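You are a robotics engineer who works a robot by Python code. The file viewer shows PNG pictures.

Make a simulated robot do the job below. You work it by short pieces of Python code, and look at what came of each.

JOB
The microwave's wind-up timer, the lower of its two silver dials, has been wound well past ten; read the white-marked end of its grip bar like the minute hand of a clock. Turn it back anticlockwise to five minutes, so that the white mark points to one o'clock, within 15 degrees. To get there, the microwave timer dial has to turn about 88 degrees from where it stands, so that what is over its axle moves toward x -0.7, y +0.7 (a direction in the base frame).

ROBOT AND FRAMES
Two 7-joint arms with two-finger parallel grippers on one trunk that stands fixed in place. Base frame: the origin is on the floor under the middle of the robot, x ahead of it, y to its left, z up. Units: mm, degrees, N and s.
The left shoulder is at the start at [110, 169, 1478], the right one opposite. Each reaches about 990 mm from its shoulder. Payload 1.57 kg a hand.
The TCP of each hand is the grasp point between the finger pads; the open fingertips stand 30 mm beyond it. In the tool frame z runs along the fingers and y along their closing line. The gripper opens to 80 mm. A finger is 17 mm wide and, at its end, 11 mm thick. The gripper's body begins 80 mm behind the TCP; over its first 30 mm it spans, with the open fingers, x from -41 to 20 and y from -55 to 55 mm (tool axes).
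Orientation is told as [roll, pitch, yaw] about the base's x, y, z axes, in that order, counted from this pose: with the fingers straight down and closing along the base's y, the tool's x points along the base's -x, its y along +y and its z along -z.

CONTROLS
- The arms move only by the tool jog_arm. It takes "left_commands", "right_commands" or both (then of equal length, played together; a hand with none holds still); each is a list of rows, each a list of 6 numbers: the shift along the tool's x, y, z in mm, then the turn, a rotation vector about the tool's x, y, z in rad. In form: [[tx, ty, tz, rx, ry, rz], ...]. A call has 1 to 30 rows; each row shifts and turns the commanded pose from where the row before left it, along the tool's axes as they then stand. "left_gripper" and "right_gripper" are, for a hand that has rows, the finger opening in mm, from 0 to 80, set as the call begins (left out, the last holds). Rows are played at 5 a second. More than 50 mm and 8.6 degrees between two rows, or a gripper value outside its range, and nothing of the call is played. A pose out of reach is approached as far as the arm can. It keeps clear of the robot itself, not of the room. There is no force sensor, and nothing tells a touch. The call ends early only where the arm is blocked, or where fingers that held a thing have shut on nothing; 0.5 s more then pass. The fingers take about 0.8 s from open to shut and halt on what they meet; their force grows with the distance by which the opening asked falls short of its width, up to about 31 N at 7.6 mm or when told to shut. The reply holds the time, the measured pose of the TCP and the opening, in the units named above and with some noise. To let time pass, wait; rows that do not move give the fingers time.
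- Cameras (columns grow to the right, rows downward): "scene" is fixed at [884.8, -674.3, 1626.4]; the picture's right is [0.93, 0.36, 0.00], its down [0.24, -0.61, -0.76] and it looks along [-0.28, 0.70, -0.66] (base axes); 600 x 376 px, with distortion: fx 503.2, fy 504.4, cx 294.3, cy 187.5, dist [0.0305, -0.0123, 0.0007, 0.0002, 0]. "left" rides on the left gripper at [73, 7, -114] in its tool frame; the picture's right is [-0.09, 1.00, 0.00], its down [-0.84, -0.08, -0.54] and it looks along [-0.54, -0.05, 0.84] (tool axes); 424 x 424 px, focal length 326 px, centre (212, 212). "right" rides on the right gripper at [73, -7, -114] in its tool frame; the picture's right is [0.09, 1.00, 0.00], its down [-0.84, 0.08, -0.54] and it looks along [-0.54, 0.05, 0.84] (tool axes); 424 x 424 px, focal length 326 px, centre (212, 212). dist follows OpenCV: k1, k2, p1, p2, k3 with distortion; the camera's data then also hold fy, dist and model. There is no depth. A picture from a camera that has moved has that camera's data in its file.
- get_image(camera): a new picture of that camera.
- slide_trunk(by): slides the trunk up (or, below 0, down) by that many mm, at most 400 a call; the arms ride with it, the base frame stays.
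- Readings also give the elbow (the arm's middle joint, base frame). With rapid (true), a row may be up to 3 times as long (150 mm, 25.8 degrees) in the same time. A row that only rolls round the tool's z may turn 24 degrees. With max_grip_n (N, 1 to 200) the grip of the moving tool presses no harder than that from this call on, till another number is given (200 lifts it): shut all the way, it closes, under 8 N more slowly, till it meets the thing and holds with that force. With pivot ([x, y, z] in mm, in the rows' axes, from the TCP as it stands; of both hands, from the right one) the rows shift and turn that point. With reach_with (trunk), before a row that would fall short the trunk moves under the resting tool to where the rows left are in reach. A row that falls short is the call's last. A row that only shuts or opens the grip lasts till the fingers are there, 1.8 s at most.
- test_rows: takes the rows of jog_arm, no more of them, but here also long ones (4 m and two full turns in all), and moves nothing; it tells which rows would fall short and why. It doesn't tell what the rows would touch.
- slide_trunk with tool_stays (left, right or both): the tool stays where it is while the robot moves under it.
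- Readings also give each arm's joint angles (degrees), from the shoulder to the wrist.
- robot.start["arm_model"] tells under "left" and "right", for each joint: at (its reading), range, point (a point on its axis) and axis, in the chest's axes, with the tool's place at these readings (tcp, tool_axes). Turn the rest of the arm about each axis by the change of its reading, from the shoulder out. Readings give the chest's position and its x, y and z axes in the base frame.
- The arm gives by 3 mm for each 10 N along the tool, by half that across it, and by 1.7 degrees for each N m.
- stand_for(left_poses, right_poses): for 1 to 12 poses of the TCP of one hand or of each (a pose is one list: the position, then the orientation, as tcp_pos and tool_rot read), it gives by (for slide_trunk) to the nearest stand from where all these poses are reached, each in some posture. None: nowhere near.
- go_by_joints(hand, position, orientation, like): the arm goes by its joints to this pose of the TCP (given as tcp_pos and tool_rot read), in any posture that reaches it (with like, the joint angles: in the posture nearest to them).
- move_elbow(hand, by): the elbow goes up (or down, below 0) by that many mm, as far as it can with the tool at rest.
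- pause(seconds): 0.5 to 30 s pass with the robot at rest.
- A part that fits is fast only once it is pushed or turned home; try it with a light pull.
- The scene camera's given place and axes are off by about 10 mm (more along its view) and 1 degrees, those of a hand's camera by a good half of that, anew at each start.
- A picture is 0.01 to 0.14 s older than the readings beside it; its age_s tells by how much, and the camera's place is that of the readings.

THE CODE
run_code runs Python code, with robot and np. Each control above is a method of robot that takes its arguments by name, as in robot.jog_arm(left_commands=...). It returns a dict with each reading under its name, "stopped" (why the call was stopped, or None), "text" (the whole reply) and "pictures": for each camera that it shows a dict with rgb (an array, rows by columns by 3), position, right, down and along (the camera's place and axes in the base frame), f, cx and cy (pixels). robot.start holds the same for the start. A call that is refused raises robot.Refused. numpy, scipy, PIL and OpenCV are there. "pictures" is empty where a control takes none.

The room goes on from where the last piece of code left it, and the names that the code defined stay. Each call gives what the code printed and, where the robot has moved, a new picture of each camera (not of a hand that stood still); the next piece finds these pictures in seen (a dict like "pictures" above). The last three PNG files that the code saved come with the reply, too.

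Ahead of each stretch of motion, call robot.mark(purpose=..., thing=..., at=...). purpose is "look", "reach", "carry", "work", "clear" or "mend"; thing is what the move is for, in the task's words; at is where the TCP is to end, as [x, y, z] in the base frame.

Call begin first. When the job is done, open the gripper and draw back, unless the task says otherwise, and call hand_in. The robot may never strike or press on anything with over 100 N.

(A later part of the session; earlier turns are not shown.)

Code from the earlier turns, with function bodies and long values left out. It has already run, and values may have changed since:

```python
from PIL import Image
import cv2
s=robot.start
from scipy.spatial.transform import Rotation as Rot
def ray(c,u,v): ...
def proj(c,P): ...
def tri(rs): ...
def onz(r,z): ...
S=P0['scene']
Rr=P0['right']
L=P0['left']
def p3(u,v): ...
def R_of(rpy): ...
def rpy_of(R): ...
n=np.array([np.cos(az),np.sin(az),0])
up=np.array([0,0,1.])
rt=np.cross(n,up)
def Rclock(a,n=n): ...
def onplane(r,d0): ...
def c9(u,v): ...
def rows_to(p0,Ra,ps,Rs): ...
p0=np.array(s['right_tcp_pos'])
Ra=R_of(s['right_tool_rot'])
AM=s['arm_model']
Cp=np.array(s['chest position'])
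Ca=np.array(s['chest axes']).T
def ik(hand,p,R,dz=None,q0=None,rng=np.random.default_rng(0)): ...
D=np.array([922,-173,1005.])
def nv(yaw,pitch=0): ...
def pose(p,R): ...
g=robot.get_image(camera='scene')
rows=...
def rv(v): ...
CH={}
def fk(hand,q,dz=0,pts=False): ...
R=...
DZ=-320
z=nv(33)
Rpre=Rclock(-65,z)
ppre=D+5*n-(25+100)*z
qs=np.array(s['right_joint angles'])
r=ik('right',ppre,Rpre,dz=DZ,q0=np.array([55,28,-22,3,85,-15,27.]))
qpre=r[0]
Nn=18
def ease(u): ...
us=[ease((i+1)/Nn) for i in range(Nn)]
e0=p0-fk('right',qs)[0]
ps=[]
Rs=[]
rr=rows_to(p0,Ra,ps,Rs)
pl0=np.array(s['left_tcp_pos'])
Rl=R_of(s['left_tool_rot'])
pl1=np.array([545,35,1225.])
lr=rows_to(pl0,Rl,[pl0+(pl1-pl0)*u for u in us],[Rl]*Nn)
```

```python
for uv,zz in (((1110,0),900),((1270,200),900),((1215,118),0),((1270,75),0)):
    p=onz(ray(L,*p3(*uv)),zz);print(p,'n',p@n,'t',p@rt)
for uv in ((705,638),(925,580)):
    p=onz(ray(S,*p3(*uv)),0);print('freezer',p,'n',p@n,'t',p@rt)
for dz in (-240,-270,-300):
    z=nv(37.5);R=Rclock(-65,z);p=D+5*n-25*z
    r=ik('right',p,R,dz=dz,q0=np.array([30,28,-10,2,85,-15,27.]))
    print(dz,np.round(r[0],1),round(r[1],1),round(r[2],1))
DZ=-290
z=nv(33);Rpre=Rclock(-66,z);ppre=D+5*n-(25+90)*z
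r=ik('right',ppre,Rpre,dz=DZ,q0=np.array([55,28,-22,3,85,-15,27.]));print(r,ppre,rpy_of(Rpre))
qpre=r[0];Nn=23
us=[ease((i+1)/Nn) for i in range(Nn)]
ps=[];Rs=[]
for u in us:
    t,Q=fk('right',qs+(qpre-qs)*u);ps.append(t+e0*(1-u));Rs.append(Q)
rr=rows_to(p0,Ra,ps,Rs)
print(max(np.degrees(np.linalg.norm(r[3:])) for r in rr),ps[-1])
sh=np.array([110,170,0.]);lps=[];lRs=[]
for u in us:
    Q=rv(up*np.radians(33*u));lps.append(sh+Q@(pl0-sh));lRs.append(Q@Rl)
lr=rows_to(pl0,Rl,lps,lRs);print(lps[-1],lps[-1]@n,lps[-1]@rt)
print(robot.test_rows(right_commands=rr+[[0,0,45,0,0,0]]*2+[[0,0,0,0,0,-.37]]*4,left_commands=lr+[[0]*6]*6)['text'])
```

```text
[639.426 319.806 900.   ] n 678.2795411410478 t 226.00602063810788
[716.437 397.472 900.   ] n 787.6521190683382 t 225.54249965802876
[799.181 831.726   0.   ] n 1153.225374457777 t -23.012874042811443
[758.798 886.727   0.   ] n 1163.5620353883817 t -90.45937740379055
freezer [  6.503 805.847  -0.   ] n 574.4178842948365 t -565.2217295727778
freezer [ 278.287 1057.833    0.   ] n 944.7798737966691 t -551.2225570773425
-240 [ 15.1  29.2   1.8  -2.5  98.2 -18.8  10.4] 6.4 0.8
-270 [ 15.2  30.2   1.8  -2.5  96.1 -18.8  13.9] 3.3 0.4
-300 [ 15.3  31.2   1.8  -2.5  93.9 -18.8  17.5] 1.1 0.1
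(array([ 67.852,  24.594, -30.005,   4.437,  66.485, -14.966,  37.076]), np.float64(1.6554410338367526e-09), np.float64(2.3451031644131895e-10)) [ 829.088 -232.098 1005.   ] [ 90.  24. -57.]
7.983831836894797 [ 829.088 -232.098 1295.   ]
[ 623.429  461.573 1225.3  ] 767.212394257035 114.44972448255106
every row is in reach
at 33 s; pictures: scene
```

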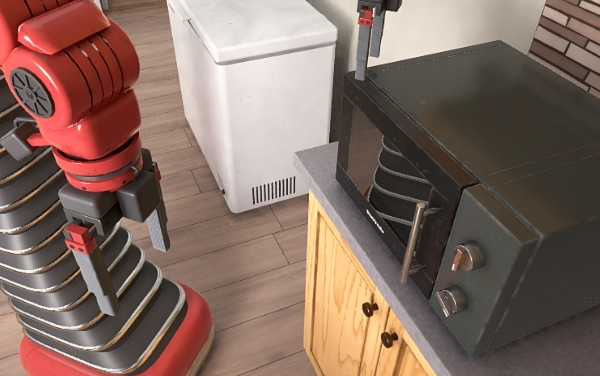

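```python
DZ=-310
qpre=ik('right',ppre,Rpre,dz=DZ,q0=qpre)[0]
ps=[];Rs=[]
for u in us:
    t,Q=fk('right',qs+(qpre-qs)*u);ps.append(t+e0*(1-u));Rs.append(Q)
rr=rows_to(p0,Ra,ps,Rs)
lps=[];lRs=[]
for u in us:
    Q=rv(up*np.radians(35*u));lps.append(sh+Q@(pl0-sh));lRs.append(Q@Rl)
lr=rows_to(pl0,Rl,lps,lRs)
print(max(np.degrees(np.linalg.norm(r[3:])) for r in rr))
robot.mark(purpose='reach',thing='microwave timer dial',at=[float(x) for x in ppre])
m1=robot.jog_arm(right_commands=rr,left_commands=lr,right_gripper=36)
print(m1['text'])
```

```text
7.980747989183754
time: 39.9
left_tcp_pos: [611.7, 480.3, 1225.9]
left_tool_rot: [-0.1, 0.1, 35.0]
left_finger_gap: 79.9
left_joint angles: [55.2, 35.6, -14.8, 4.1, 9.5, -40.2, 13.1]
left_elbow: [430.7, 411.5, 1439.3]
right_tcp_pos: [827.9, -230.9, 1314.7]
right_tool_rot: [89.7, 24.1, -57.1]
right_finger_gap: 35.3
right_joint angles: [65.3, 23.2, -29.3, 7.5, 55.7, -16.6, 48.1]
right_elbow: [430.2, -342.0, 1267.4]
left joints allow a turn about the tool's z of: [180.0, -160.0]
right joints allow a turn about the tool's z of: [170.0, -230.0]
trunk travel left (down, up): [-792.0, 98.0]
chest position: [4.3, 0.0, 1393.4]
chest axes: [[1.0, 0.0, -0.003], [0.0, 1.0, -0.0003], [0.003, 0.0003, 1.0]]
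at 40 s; pictures: scene, right, left
```

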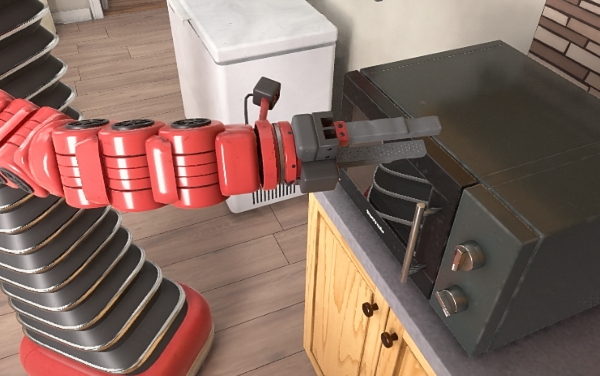

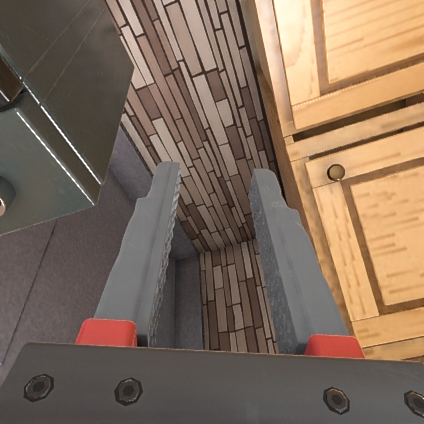

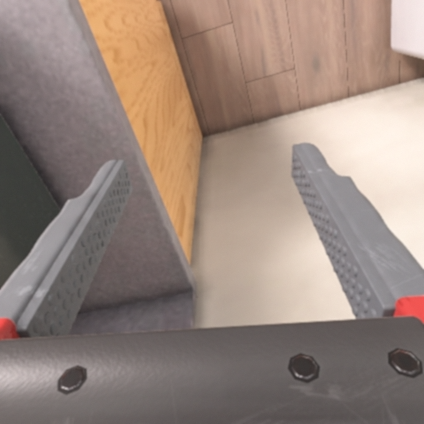

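```python
V1=dict(seen)
robot.mark(purpose='reach',thing='microwave timer dial',at=[float(x) for x in ppre])
m2=robot.slide_trunk(by=DZ)
print(m2['text'])
V2={c:robot.get_image(camera=c)['pictures'][c] for c in ('right','scene')}
print({a:b for a,b in V2['right'].items() if a!='rgb'})
Image.fromarray(V2['right']['rgb']).resize((1272,1272),Image.BICUBIC).save('right.png')
u,v=proj(V2['right'],D)[0];print(u,v)
Image.fromarray(V2['right']['rgb'][200:320,160:280]).resize((1080,1080),Image.BICUBIC).save('rc.png')
Image.fromarray(V2['scene']['rgb'][220:376,290:500]).resize((1260,936),Image.BICUBIC).save('sc.png')
```

```text
time: 46.1
left_tcp_pos: [611.6, 479.9, 917.5]
left_tool_rot: [0.0, 0.1, 35.0]
left_finger_gap: 79.9
left_joint angles: [55.4, 36.0, -14.9, 3.4, 10.2, -39.7, 13.1]
left_elbow: [430.6, 407.1, 1135.0]
right_tcp_pos: [828.1, -230.0, 1005.1]
right_tool_rot: [89.7, 24.1, -57.1]
right_finger_gap: 35.3
right_joint angles: [65.5, 23.3, -29.4, 7.4, 56.1, -16.5, 47.7]
right_elbow: [430.5, -343.7, 954.1]
trunk travel left (down, up): [-482.0, 408.0]
chest position: [3.0, 0.4, 1083.9]
chest axes: [[1.0, 0.0, -0.0031], [0.0, 1.0, -0.0003], [0.0031, 0.0003, 1.0]]
{'position': array([ 694.8, -235.1, 1029. ]), 'right': array([ 0.177, -0.269,  0.947]), 'down': array([-0.022, -0.963, -0.269]), 'along': array([ 0.984,  0.027, -0.177]), 'f': 325.6, 'cx': 212.0, 'cy': 212.0, 'age_s': 0.029}
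213.23894923608302 129.2544276801271
at 48 s; pictures: scene, right, left, right.png, rc.png, sc.png
```

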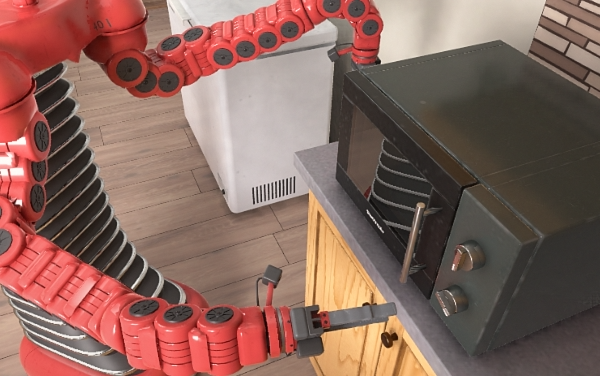

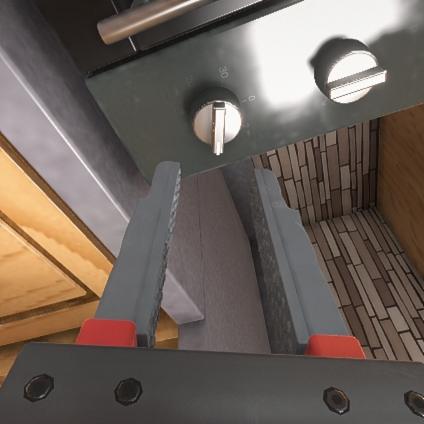

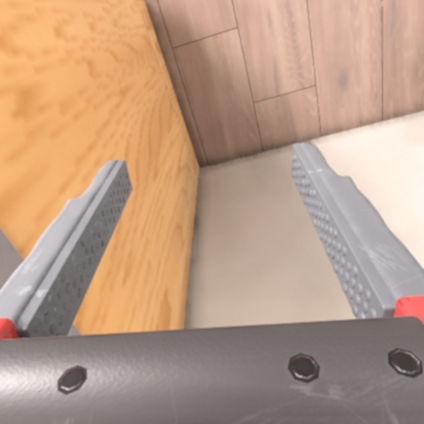

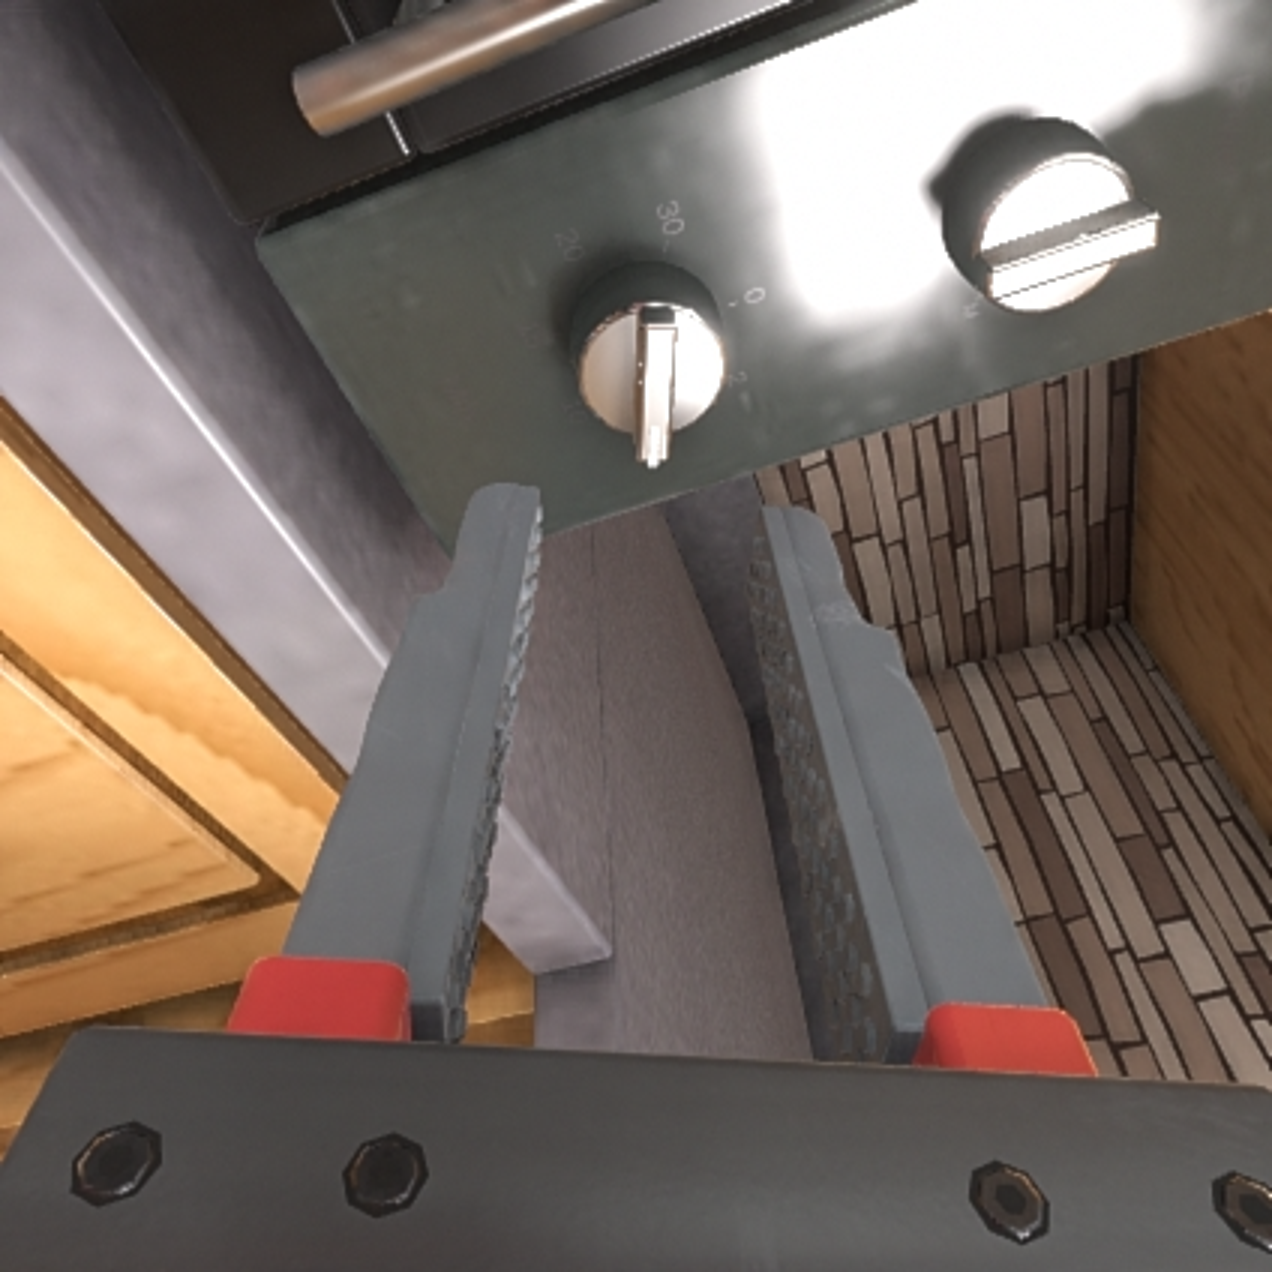

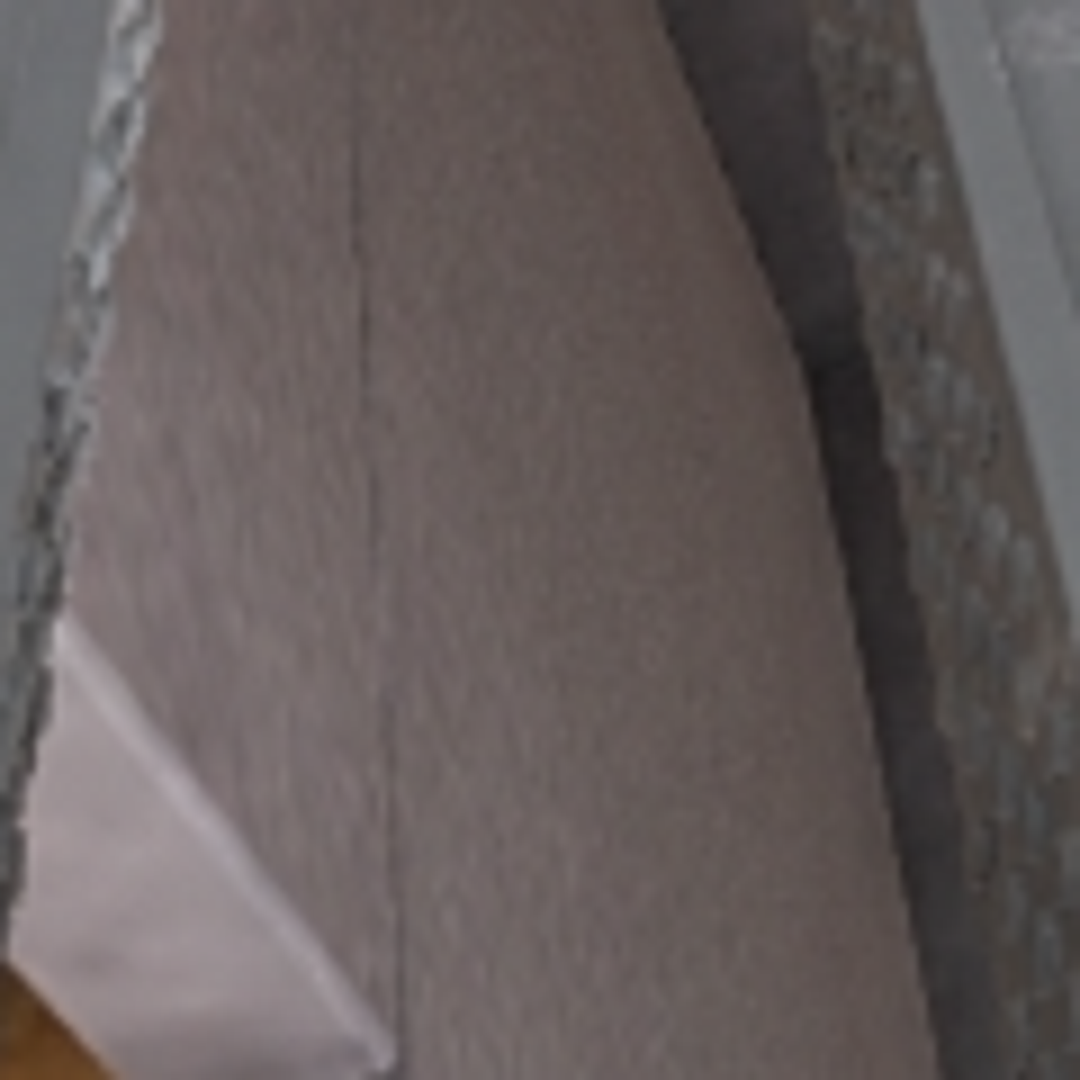

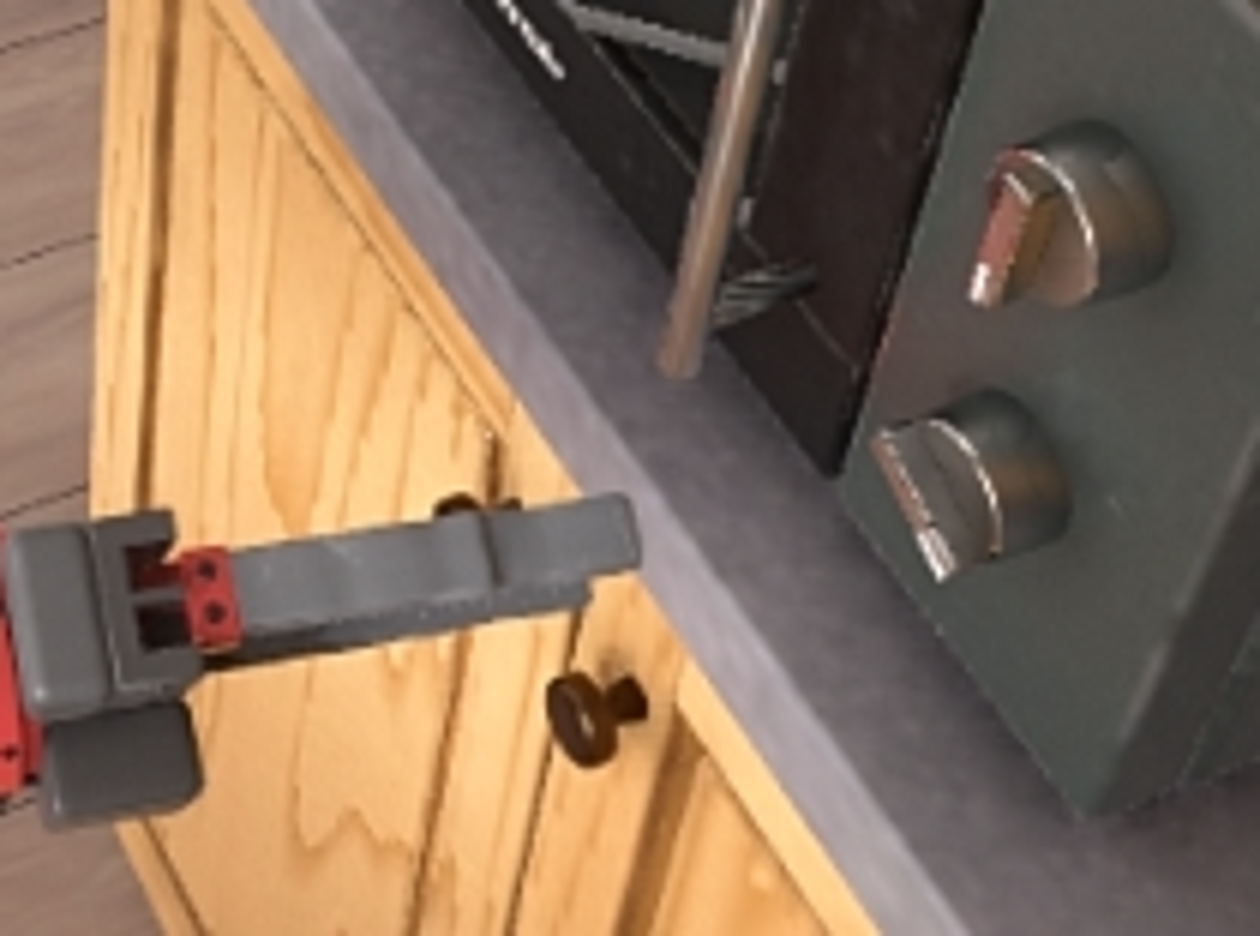

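```python
def view(c,box,k,lines=(),name='v.png'):
    x0,y0,x1,y1=box
    im=cv2.resize(np.ascontiguousarray(c['rgb'][y0:y1,x0:x1]),None,fx=k,fy=k,interpolation=cv2.INTER_CUBIC)
    for P,col in lines:
        uv=(proj(c,np.array(P))-[x0,y0]+.5)*k-.5
        cv2.polylines(im,[np.round(uv*16).astype(np.int32)],True,col,1,cv2.LINE_AA,4)
    Image.fromarray(im).save(name)
def tips(m):
    p=np.array(m['right_tcp_pos']);R=R_of(m['right_tool_rot']);h=m['right_finger_gap']/2
    return [([p+R@np.array([x,sg*y,30]) for x,y in ((-8.5,h),(8.5,h),(8.5,h+11),(-8.5,h+11))],(0,255,0)) for sg in (1,-1)]
view(V2['right'],(145,70,285,210),9,tips(m2),'a.png')
view(V2['scene'],(365,270,480,335),12,tips(m2),'b.png')
def s6(u,v): return (290+(u+.5)/6-.5,220+(v+.5)/6-.5)
for nm,a,b in (('barL',(875,440),(657,326)),('barW',(945,577),(653,461)),('panelBL',(840,490),(258,243)),('handle',(678,368),(307,102))):
    p,e=tri([ray(V2['scene'],*s6(*a)),ray(V2['right'],*p3(*b))]);print(nm,p,'n',round(p@n,1),'t',round(p@rt,1),np.round(e,1))
p,e=tri([ray(Rr,*p3(1008,960)),ray(V2['right'],*p3(654,450))]);print('mark 2 hand views',p,p@n,p@rt,e)
p,e=tri([ray(Rr,*p3(665,988)),ray(V2['right'],*p3(610,957))]);print('counter corner',p,p@n,p@rt,e)
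p,e=tri([ray(V1['right'],96,204),ray(S,*p3(1565,733))]);print('top right',p,p@n,p@rt,e)
```

```text
barL [ 910.834 -163.468 1013.753] n 528.5 t 759.6 [0.5 0.5]
barW [ 933.758 -187.83  1001.844] n 527.5 t 793.1 [0. 0.]
panelBL [ 908.244 -114.209  928.981] n 561.5 t 723.0 [1. 1.]
handle [ 858.973 -121.25   968.186] n 521.6 t 693.1 [0.8 0.8]
mark 2 hand views [ 919.692 -189.835 1003.601] 516.0867401548293 784.5540959552892 [np.float64(1.7577433983280961), np.float64(1.757743398327958)]
counter corner [1078.252 -348.055  912.356] 516.3272650273861 1008.5515295593651 [np.float64(2.5333605216168587), np.float64(2.5333605216167885)]
top right [ 987.272 -188.829 1177.331] 564.5848539769268 831.628703564115 [np.float64(0.07762349385534337), np.float64(0.07762349385535934)]
at 48 s; pictures: a.png, b.png
```

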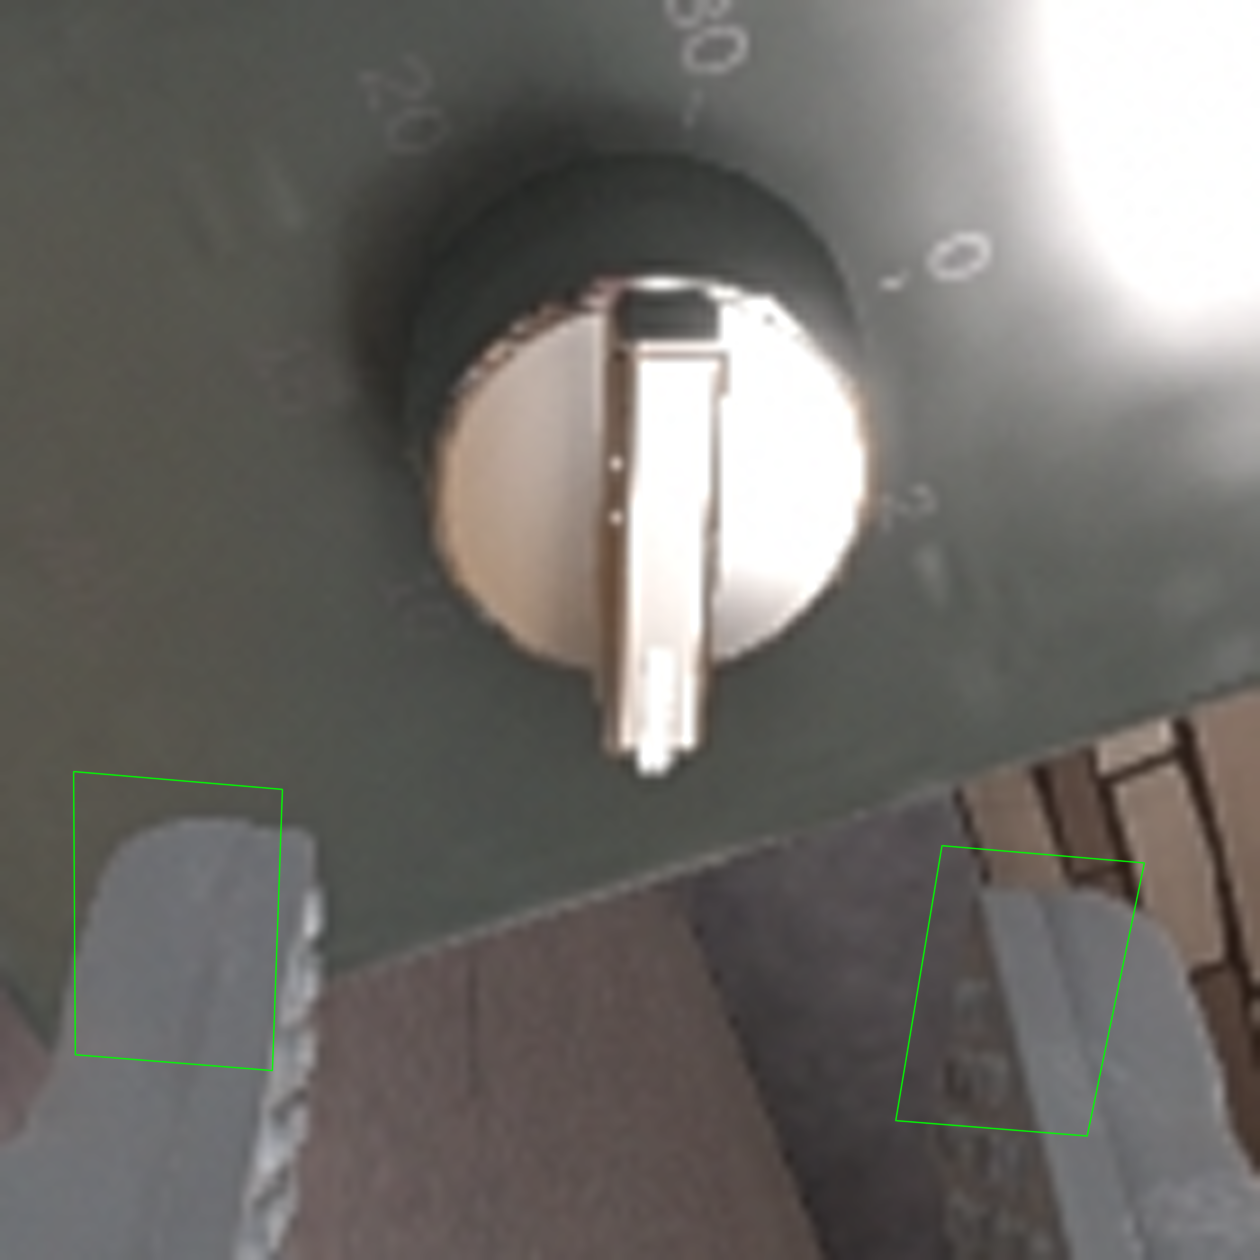

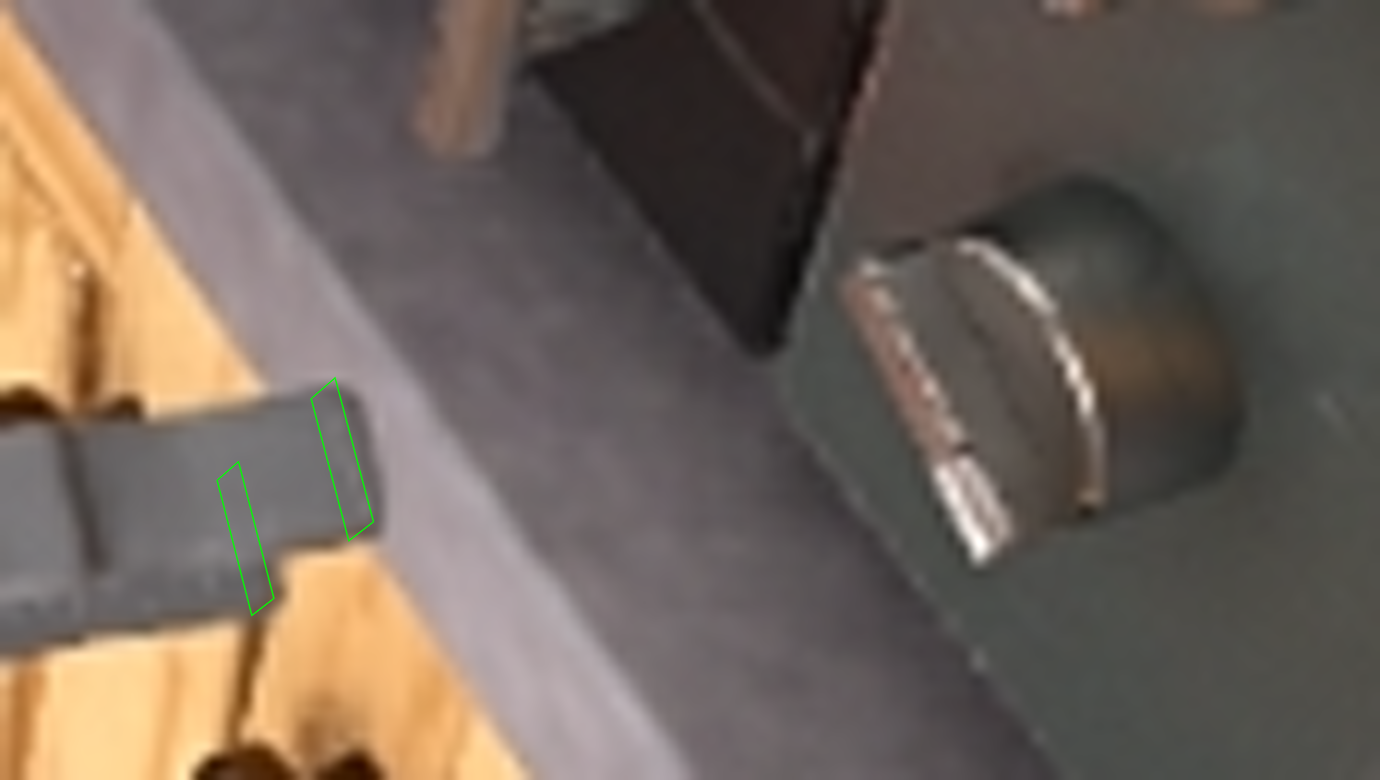

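```python
def cor(c,kind):
    c=dict(c)
    du,dv=(4.4,3.8) if kind=='right' else (1.7,0.0)
    c['cx']+=du;c['cy']+=dv;return c
W={k:cor(V2[k],k) for k in V2}
def a9(u,v): return (145+(u+.5)/9-.5,70+(v+.5)/9-.5)
def b12(u,v): return (365+(u+.5)/12-.5,270+(v+.5)/12-.5)
E=[]
for nm,a,b in (('barL',(856,272),(680,346)),('barW',(995,548),(657,752))):
    p,e=tri([ray(W['scene'],*b12(*a)),ray(W['right'],*a9(*b))]);E.append(p);print(nm,p,'n',round(p@n,1),'t',round(p@rt,1),np.round(e,1))
Dc=(E[0]+E[1])/2;print(Dc,Dc@n)
a=onplane(ray(W['right'],*a9(680,346)),Dc@n);b=onplane(ray(W['right'],*a9(657,752)),Dc@n)
print('angle',np.degrees(np.arctan2((b-a)@rt,(b-a)[2])),np.linalg.norm(b-a),(a+b)/2)
def dial(Dc,ang,r=19.5,hb=12,hc=22,w=3.9,l=18.5):
    th=np.linspace(0,2*np.pi,40)
    circ=lambda d:[Dc+d*n+r*(np.cos(t)*up+np.sin(t)*rt) for t in th]
    R=Rclock(ang)
    bar=lambda d:[Dc+R@np.array([x,y,d]) for x,y in((l,w),(l,-w),(-l,-w),(-l,w))]
    return [(circ(hb),(0,255,255)),(circ(hb+hc),(0,128,255)),(bar(0),(255,0,0)),(bar(hb),(255,0,255))]
view(W['right'],(145,70,285,210),9,tips(m2)+dial(Dc,112),'a.png')
view(W['scene'],(365,270,480,335),12,tips(m2)+dial(Dc,112),'b.png')
```

```text
barL [ 908.872 -161.223 1012.489] n 528.7 t 756.7 [0. 0.]
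barW [ 931.974 -184.936  999.486] n 528.2 t 789.8 [0.7 0.7]
[ 920.423 -173.08  1005.988] 528.4512730130144
angle 111.05156533945431 35.04424447086036 [ 920.225 -172.882 1006.194]
at 48 s; pictures: a.png, b.png
```

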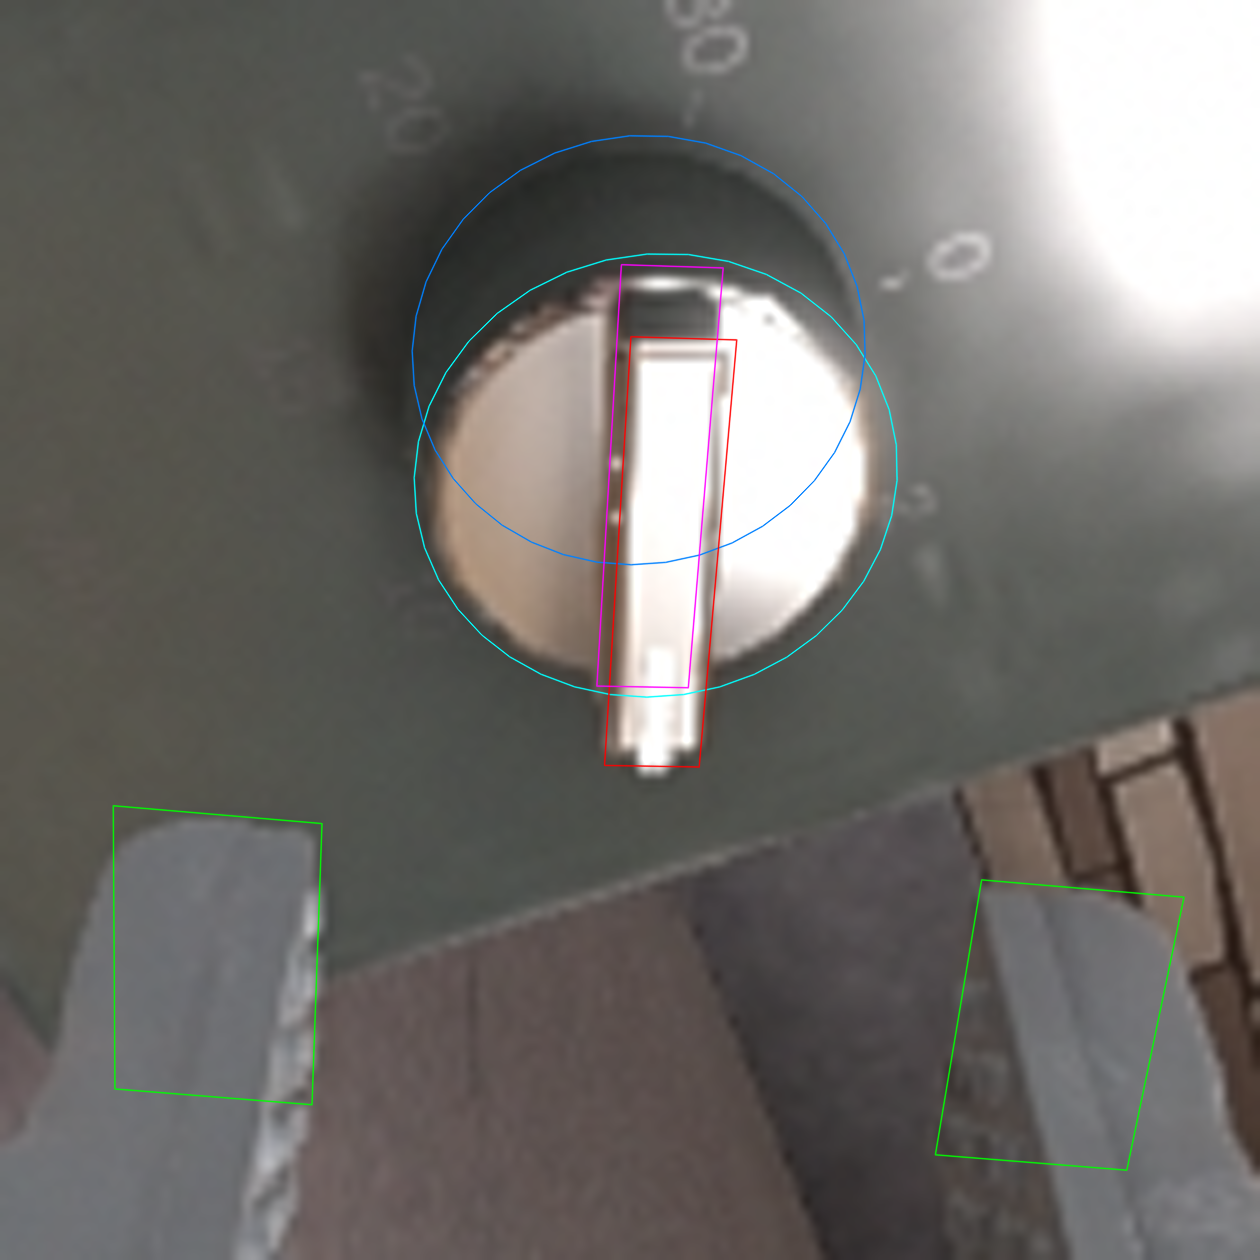

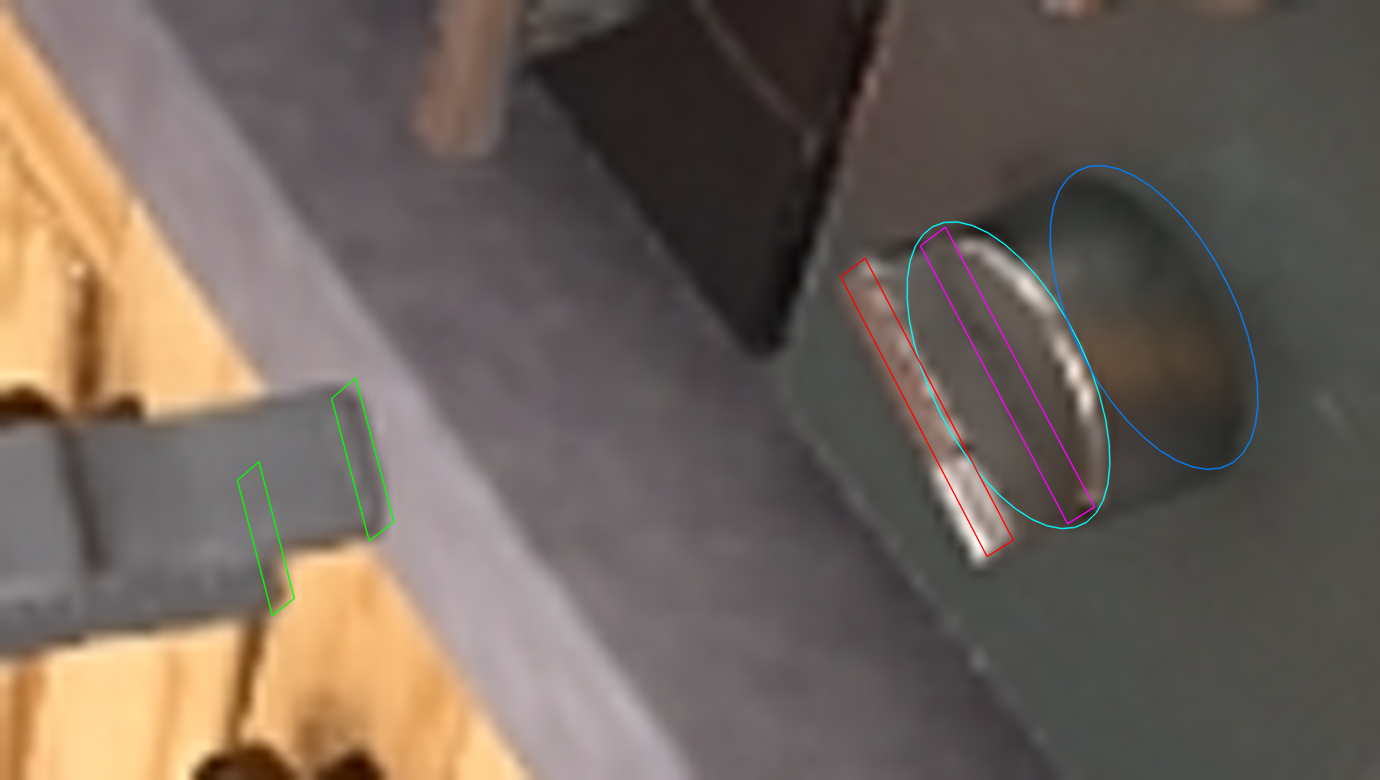

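```python
Dc=np.array([920.2,-173.0,1005.8])
def grasp(ang,yaw,back=0,Dc=None,depth=4.5):
    Dc=globals()['Dc'] if Dc is None else Dc
    z=nv(yaw);bd=Rclock(ang-180)[:,0]
    y=np.cross(z,bd);y/=np.linalg.norm(y);R=np.stack([np.cross(y,z),y,z],1)
    return Dc+depth*n-(26+back)*z,R
pm=np.array(m2['right_tcp_pos']);Rm=R_of(m2['right_tool_rot'])
for yaw in (35,37):
    G=[grasp(111,yaw,b) for b in (60,25,0)]+[grasp(a,yaw) for a in (90,70,50,31)]
    print(yaw,robot.test_rows(right_commands=rows_to(pm,Rm,[g[0] for g in G],[g[1] for g in G]))['text'])
    r=ik('right',*G[2],dz=DZ,q0=np.array([30,28,-10,2,85,-15,27.]));print(G[2][0],np.round(r[0],1),round(r[1],1))
```

```text
35 every row is in reach
[ 902.084 -184.731 1005.8  ] [ 30.7  28.6  -9.3   2.3  84.  -15.8  28.1] 1.2
37 every row is in reach
[ 902.617 -185.465 1005.8  ] [ 30.6  28.7  -8.9   2.2  84.4 -16.5  27.7] 5.7
at 51 s; pictures: scene
```

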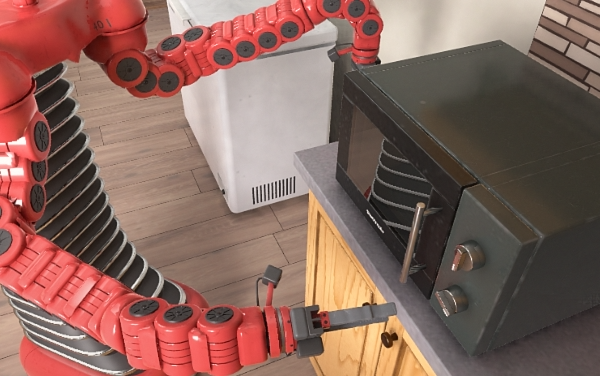

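```python
YAW=33.5
def path(pa,Ra,pb,Rb,N):
    w=Rot.from_matrix(Ra.T@Rb).as_rotvec();us=[ease((i+1)/N) for i in range(N)]
    return rows_to(pa,Ra,[pa+(pb-pa)*u for u in us],[Ra@rv(w*u) for u in us])
pg,Rg=grasp(111,YAW,20)
robot.mark(purpose='reach',thing='microwave timer dial',at=[float(x) for x in grasp(111,YAW)[0]])
m3=robot.jog_arm(right_commands=path(pm,Rm,pg,Rg,8),right_gripper=26)
print(pg,rpy_of(Rg));print(m3['text'])
def grab():
    return {c:cor(robot.get_image(camera=c)['pictures'][c],c) for c in ('right','scene')}
W3=grab()
dm=dict(r=17.8,l=17.5,w=4)
view(W3['right'],(150,105,290,245),9,tips(m3)+dial(Dc,111,**dm),'a.png')
view(W3['scene'],(395,265,485,335),14,tips(m3)+dial(Dc,111,**dm),'b.png')
```

```text
[ 885.023 -195.207 1005.8  ] [ 90.     21.392 -56.5  ]
time: 54.5
left_tcp_pos: [611.9, 479.5, 917.2]
left_tool_rot: [0.0, 0.1, 35.0]
left_finger_gap: 79.9
left_joint angles: [55.6, 36.0, -15.0, 3.5, 10.2, -39.7, 13.2]
left_elbow: [429.3, 405.5, 1132.1]
right_tcp_pos: [886.2, -194.4, 1005.5]
right_tool_rot: [90.4, 21.3, -56.1]
right_finger_gap: 25.5
right_joint angles: [40.2, 26.4, -15.2, 5.3, 73.7, -15.4, 37.0]
right_elbow: [484.5, -314.2, 968.9]
right joints allow a turn about the tool's z of: [180.0, -210.0]
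trunk travel left (down, up): [-482.0, 408.0]
chest position: [3.3, 0.5, 1083.8]
chest axes: [[1.0, -0.0001, -0.0033], [0.0001, 1.0, -0.0004], [0.0033, 0.0004, 1.0]]
at 56 s; pictures: scene, right, a.png, b.png
```

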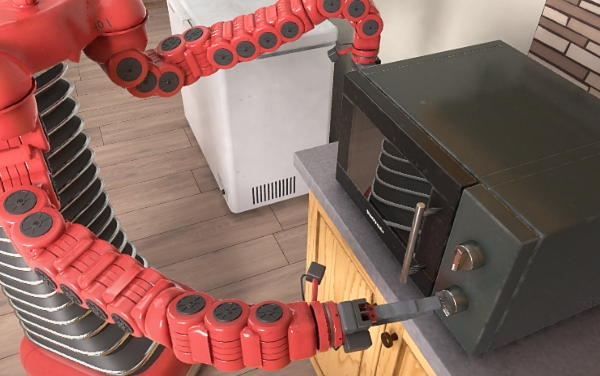

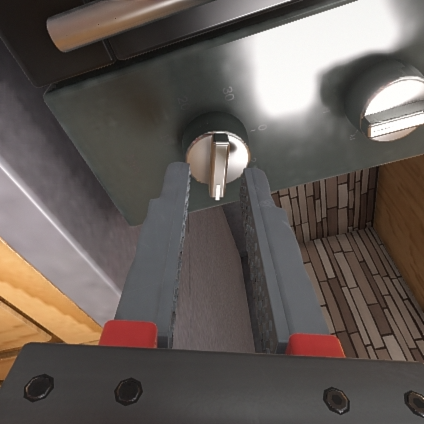

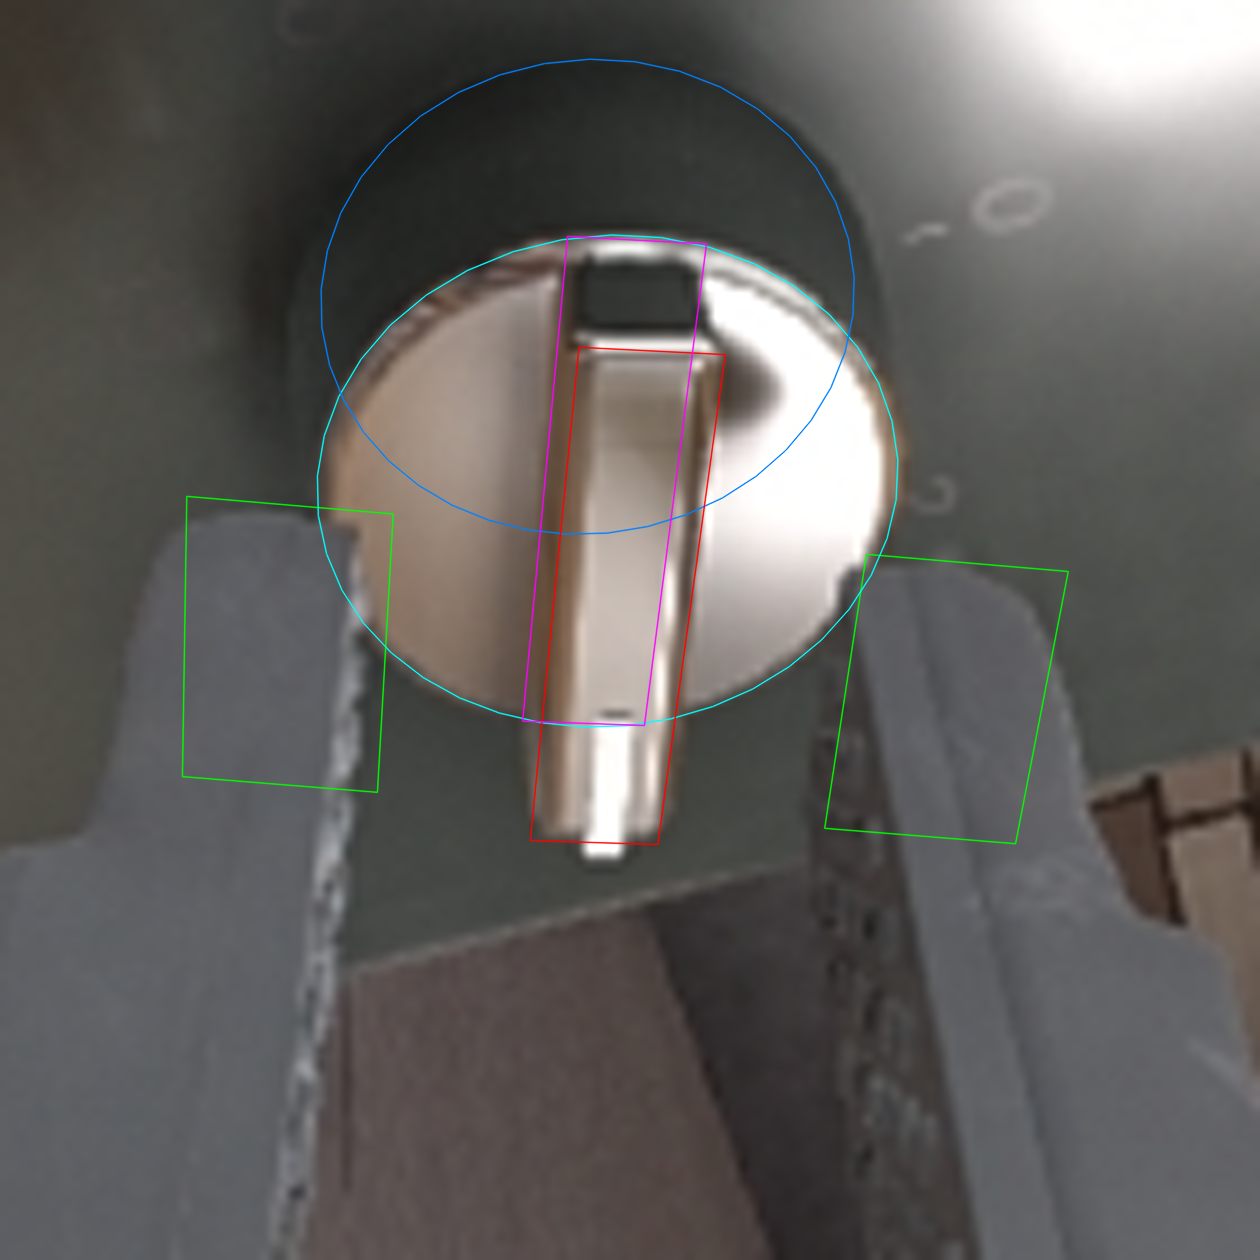

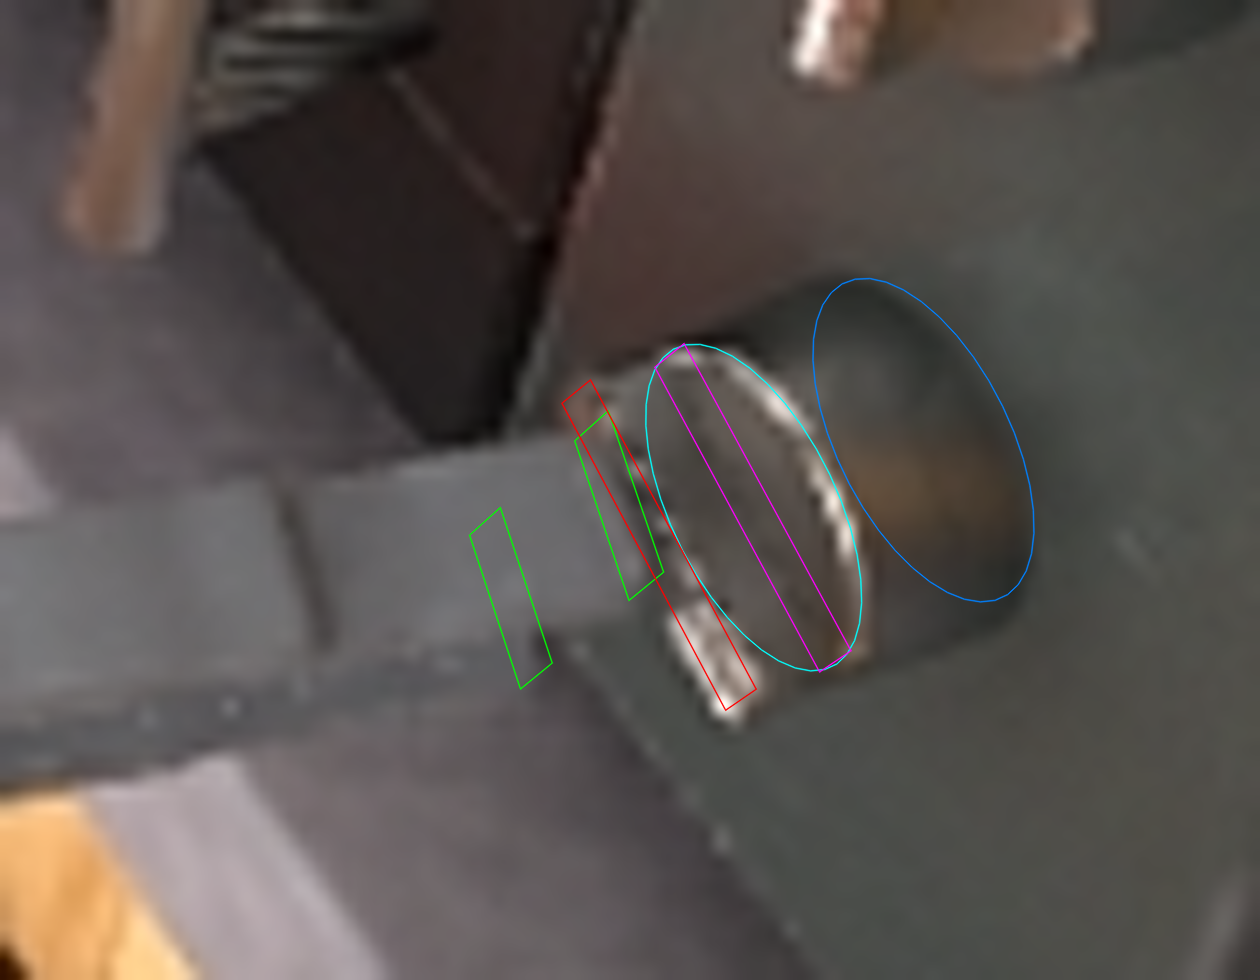

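```python
def camR(c): return np.stack([c['right'],c['down'],c['along']],1)
T=[]
for m in (s,m1,m3):
    if 'right' not in m['pictures']: continue
    c=m['pictures']['right'];R=R_of(m['right_tool_rot']);T.append((R.T@(c['position']-np.array(m['right_tcp_pos'])),R.T@camR(c)));print(T[-1])
ct=np.mean([t[0] for t in T],0);cR=Rot.from_matrix([t[1] for t in T]).mean().as_matrix()
def tool_from(c):
    R=Rot.from_matrix(camR(c)@cR.T).as_matrix();return c['position']-R@ct,R
for c in (V2['right'],W3['right'],seen['right']):
    p,R=tool_from(c);print(p,rpy_of(R),'pivot in tool',R.T@(Dc+4.5*n-p))
p,R=tool_from(W3['right'])
mm=dict(right_tcp_pos=p,right_tool_rot=rpy_of(R),right_finger_gap=25.5)
view(W3['right'],(150,105,290,245),9,tips(mm)+dial(Dc,111,**dm),'a.png')
view(W3['scene'],(395,265,485,335),14,tips(mm)+dial(Dc,111,**dm),'b.png')
```

```text
(array([  71.589,   -7.628, -113.339]), array([[ 0.094, -0.838, -0.538],
       [ 0.996,  0.079,  0.051],
       [-0.   , -0.54 ,  0.842]]))
[ 827.079 -231.131 1006.299] [ 89.791  24.145 -57.222] pivot in tool [ -0.74    0.201 114.163]
[ 883.895 -195.549 1005.748] [ 90.279  21.438 -56.338] pivot in tool [-0.419 -0.009 47.129]
[ 883.893 -195.662 1005.732] [ 90.276  21.447 -56.345] pivot in tool [-0.322 -0.029 47.193]
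at 56 s; pictures: a.png, b.png
```

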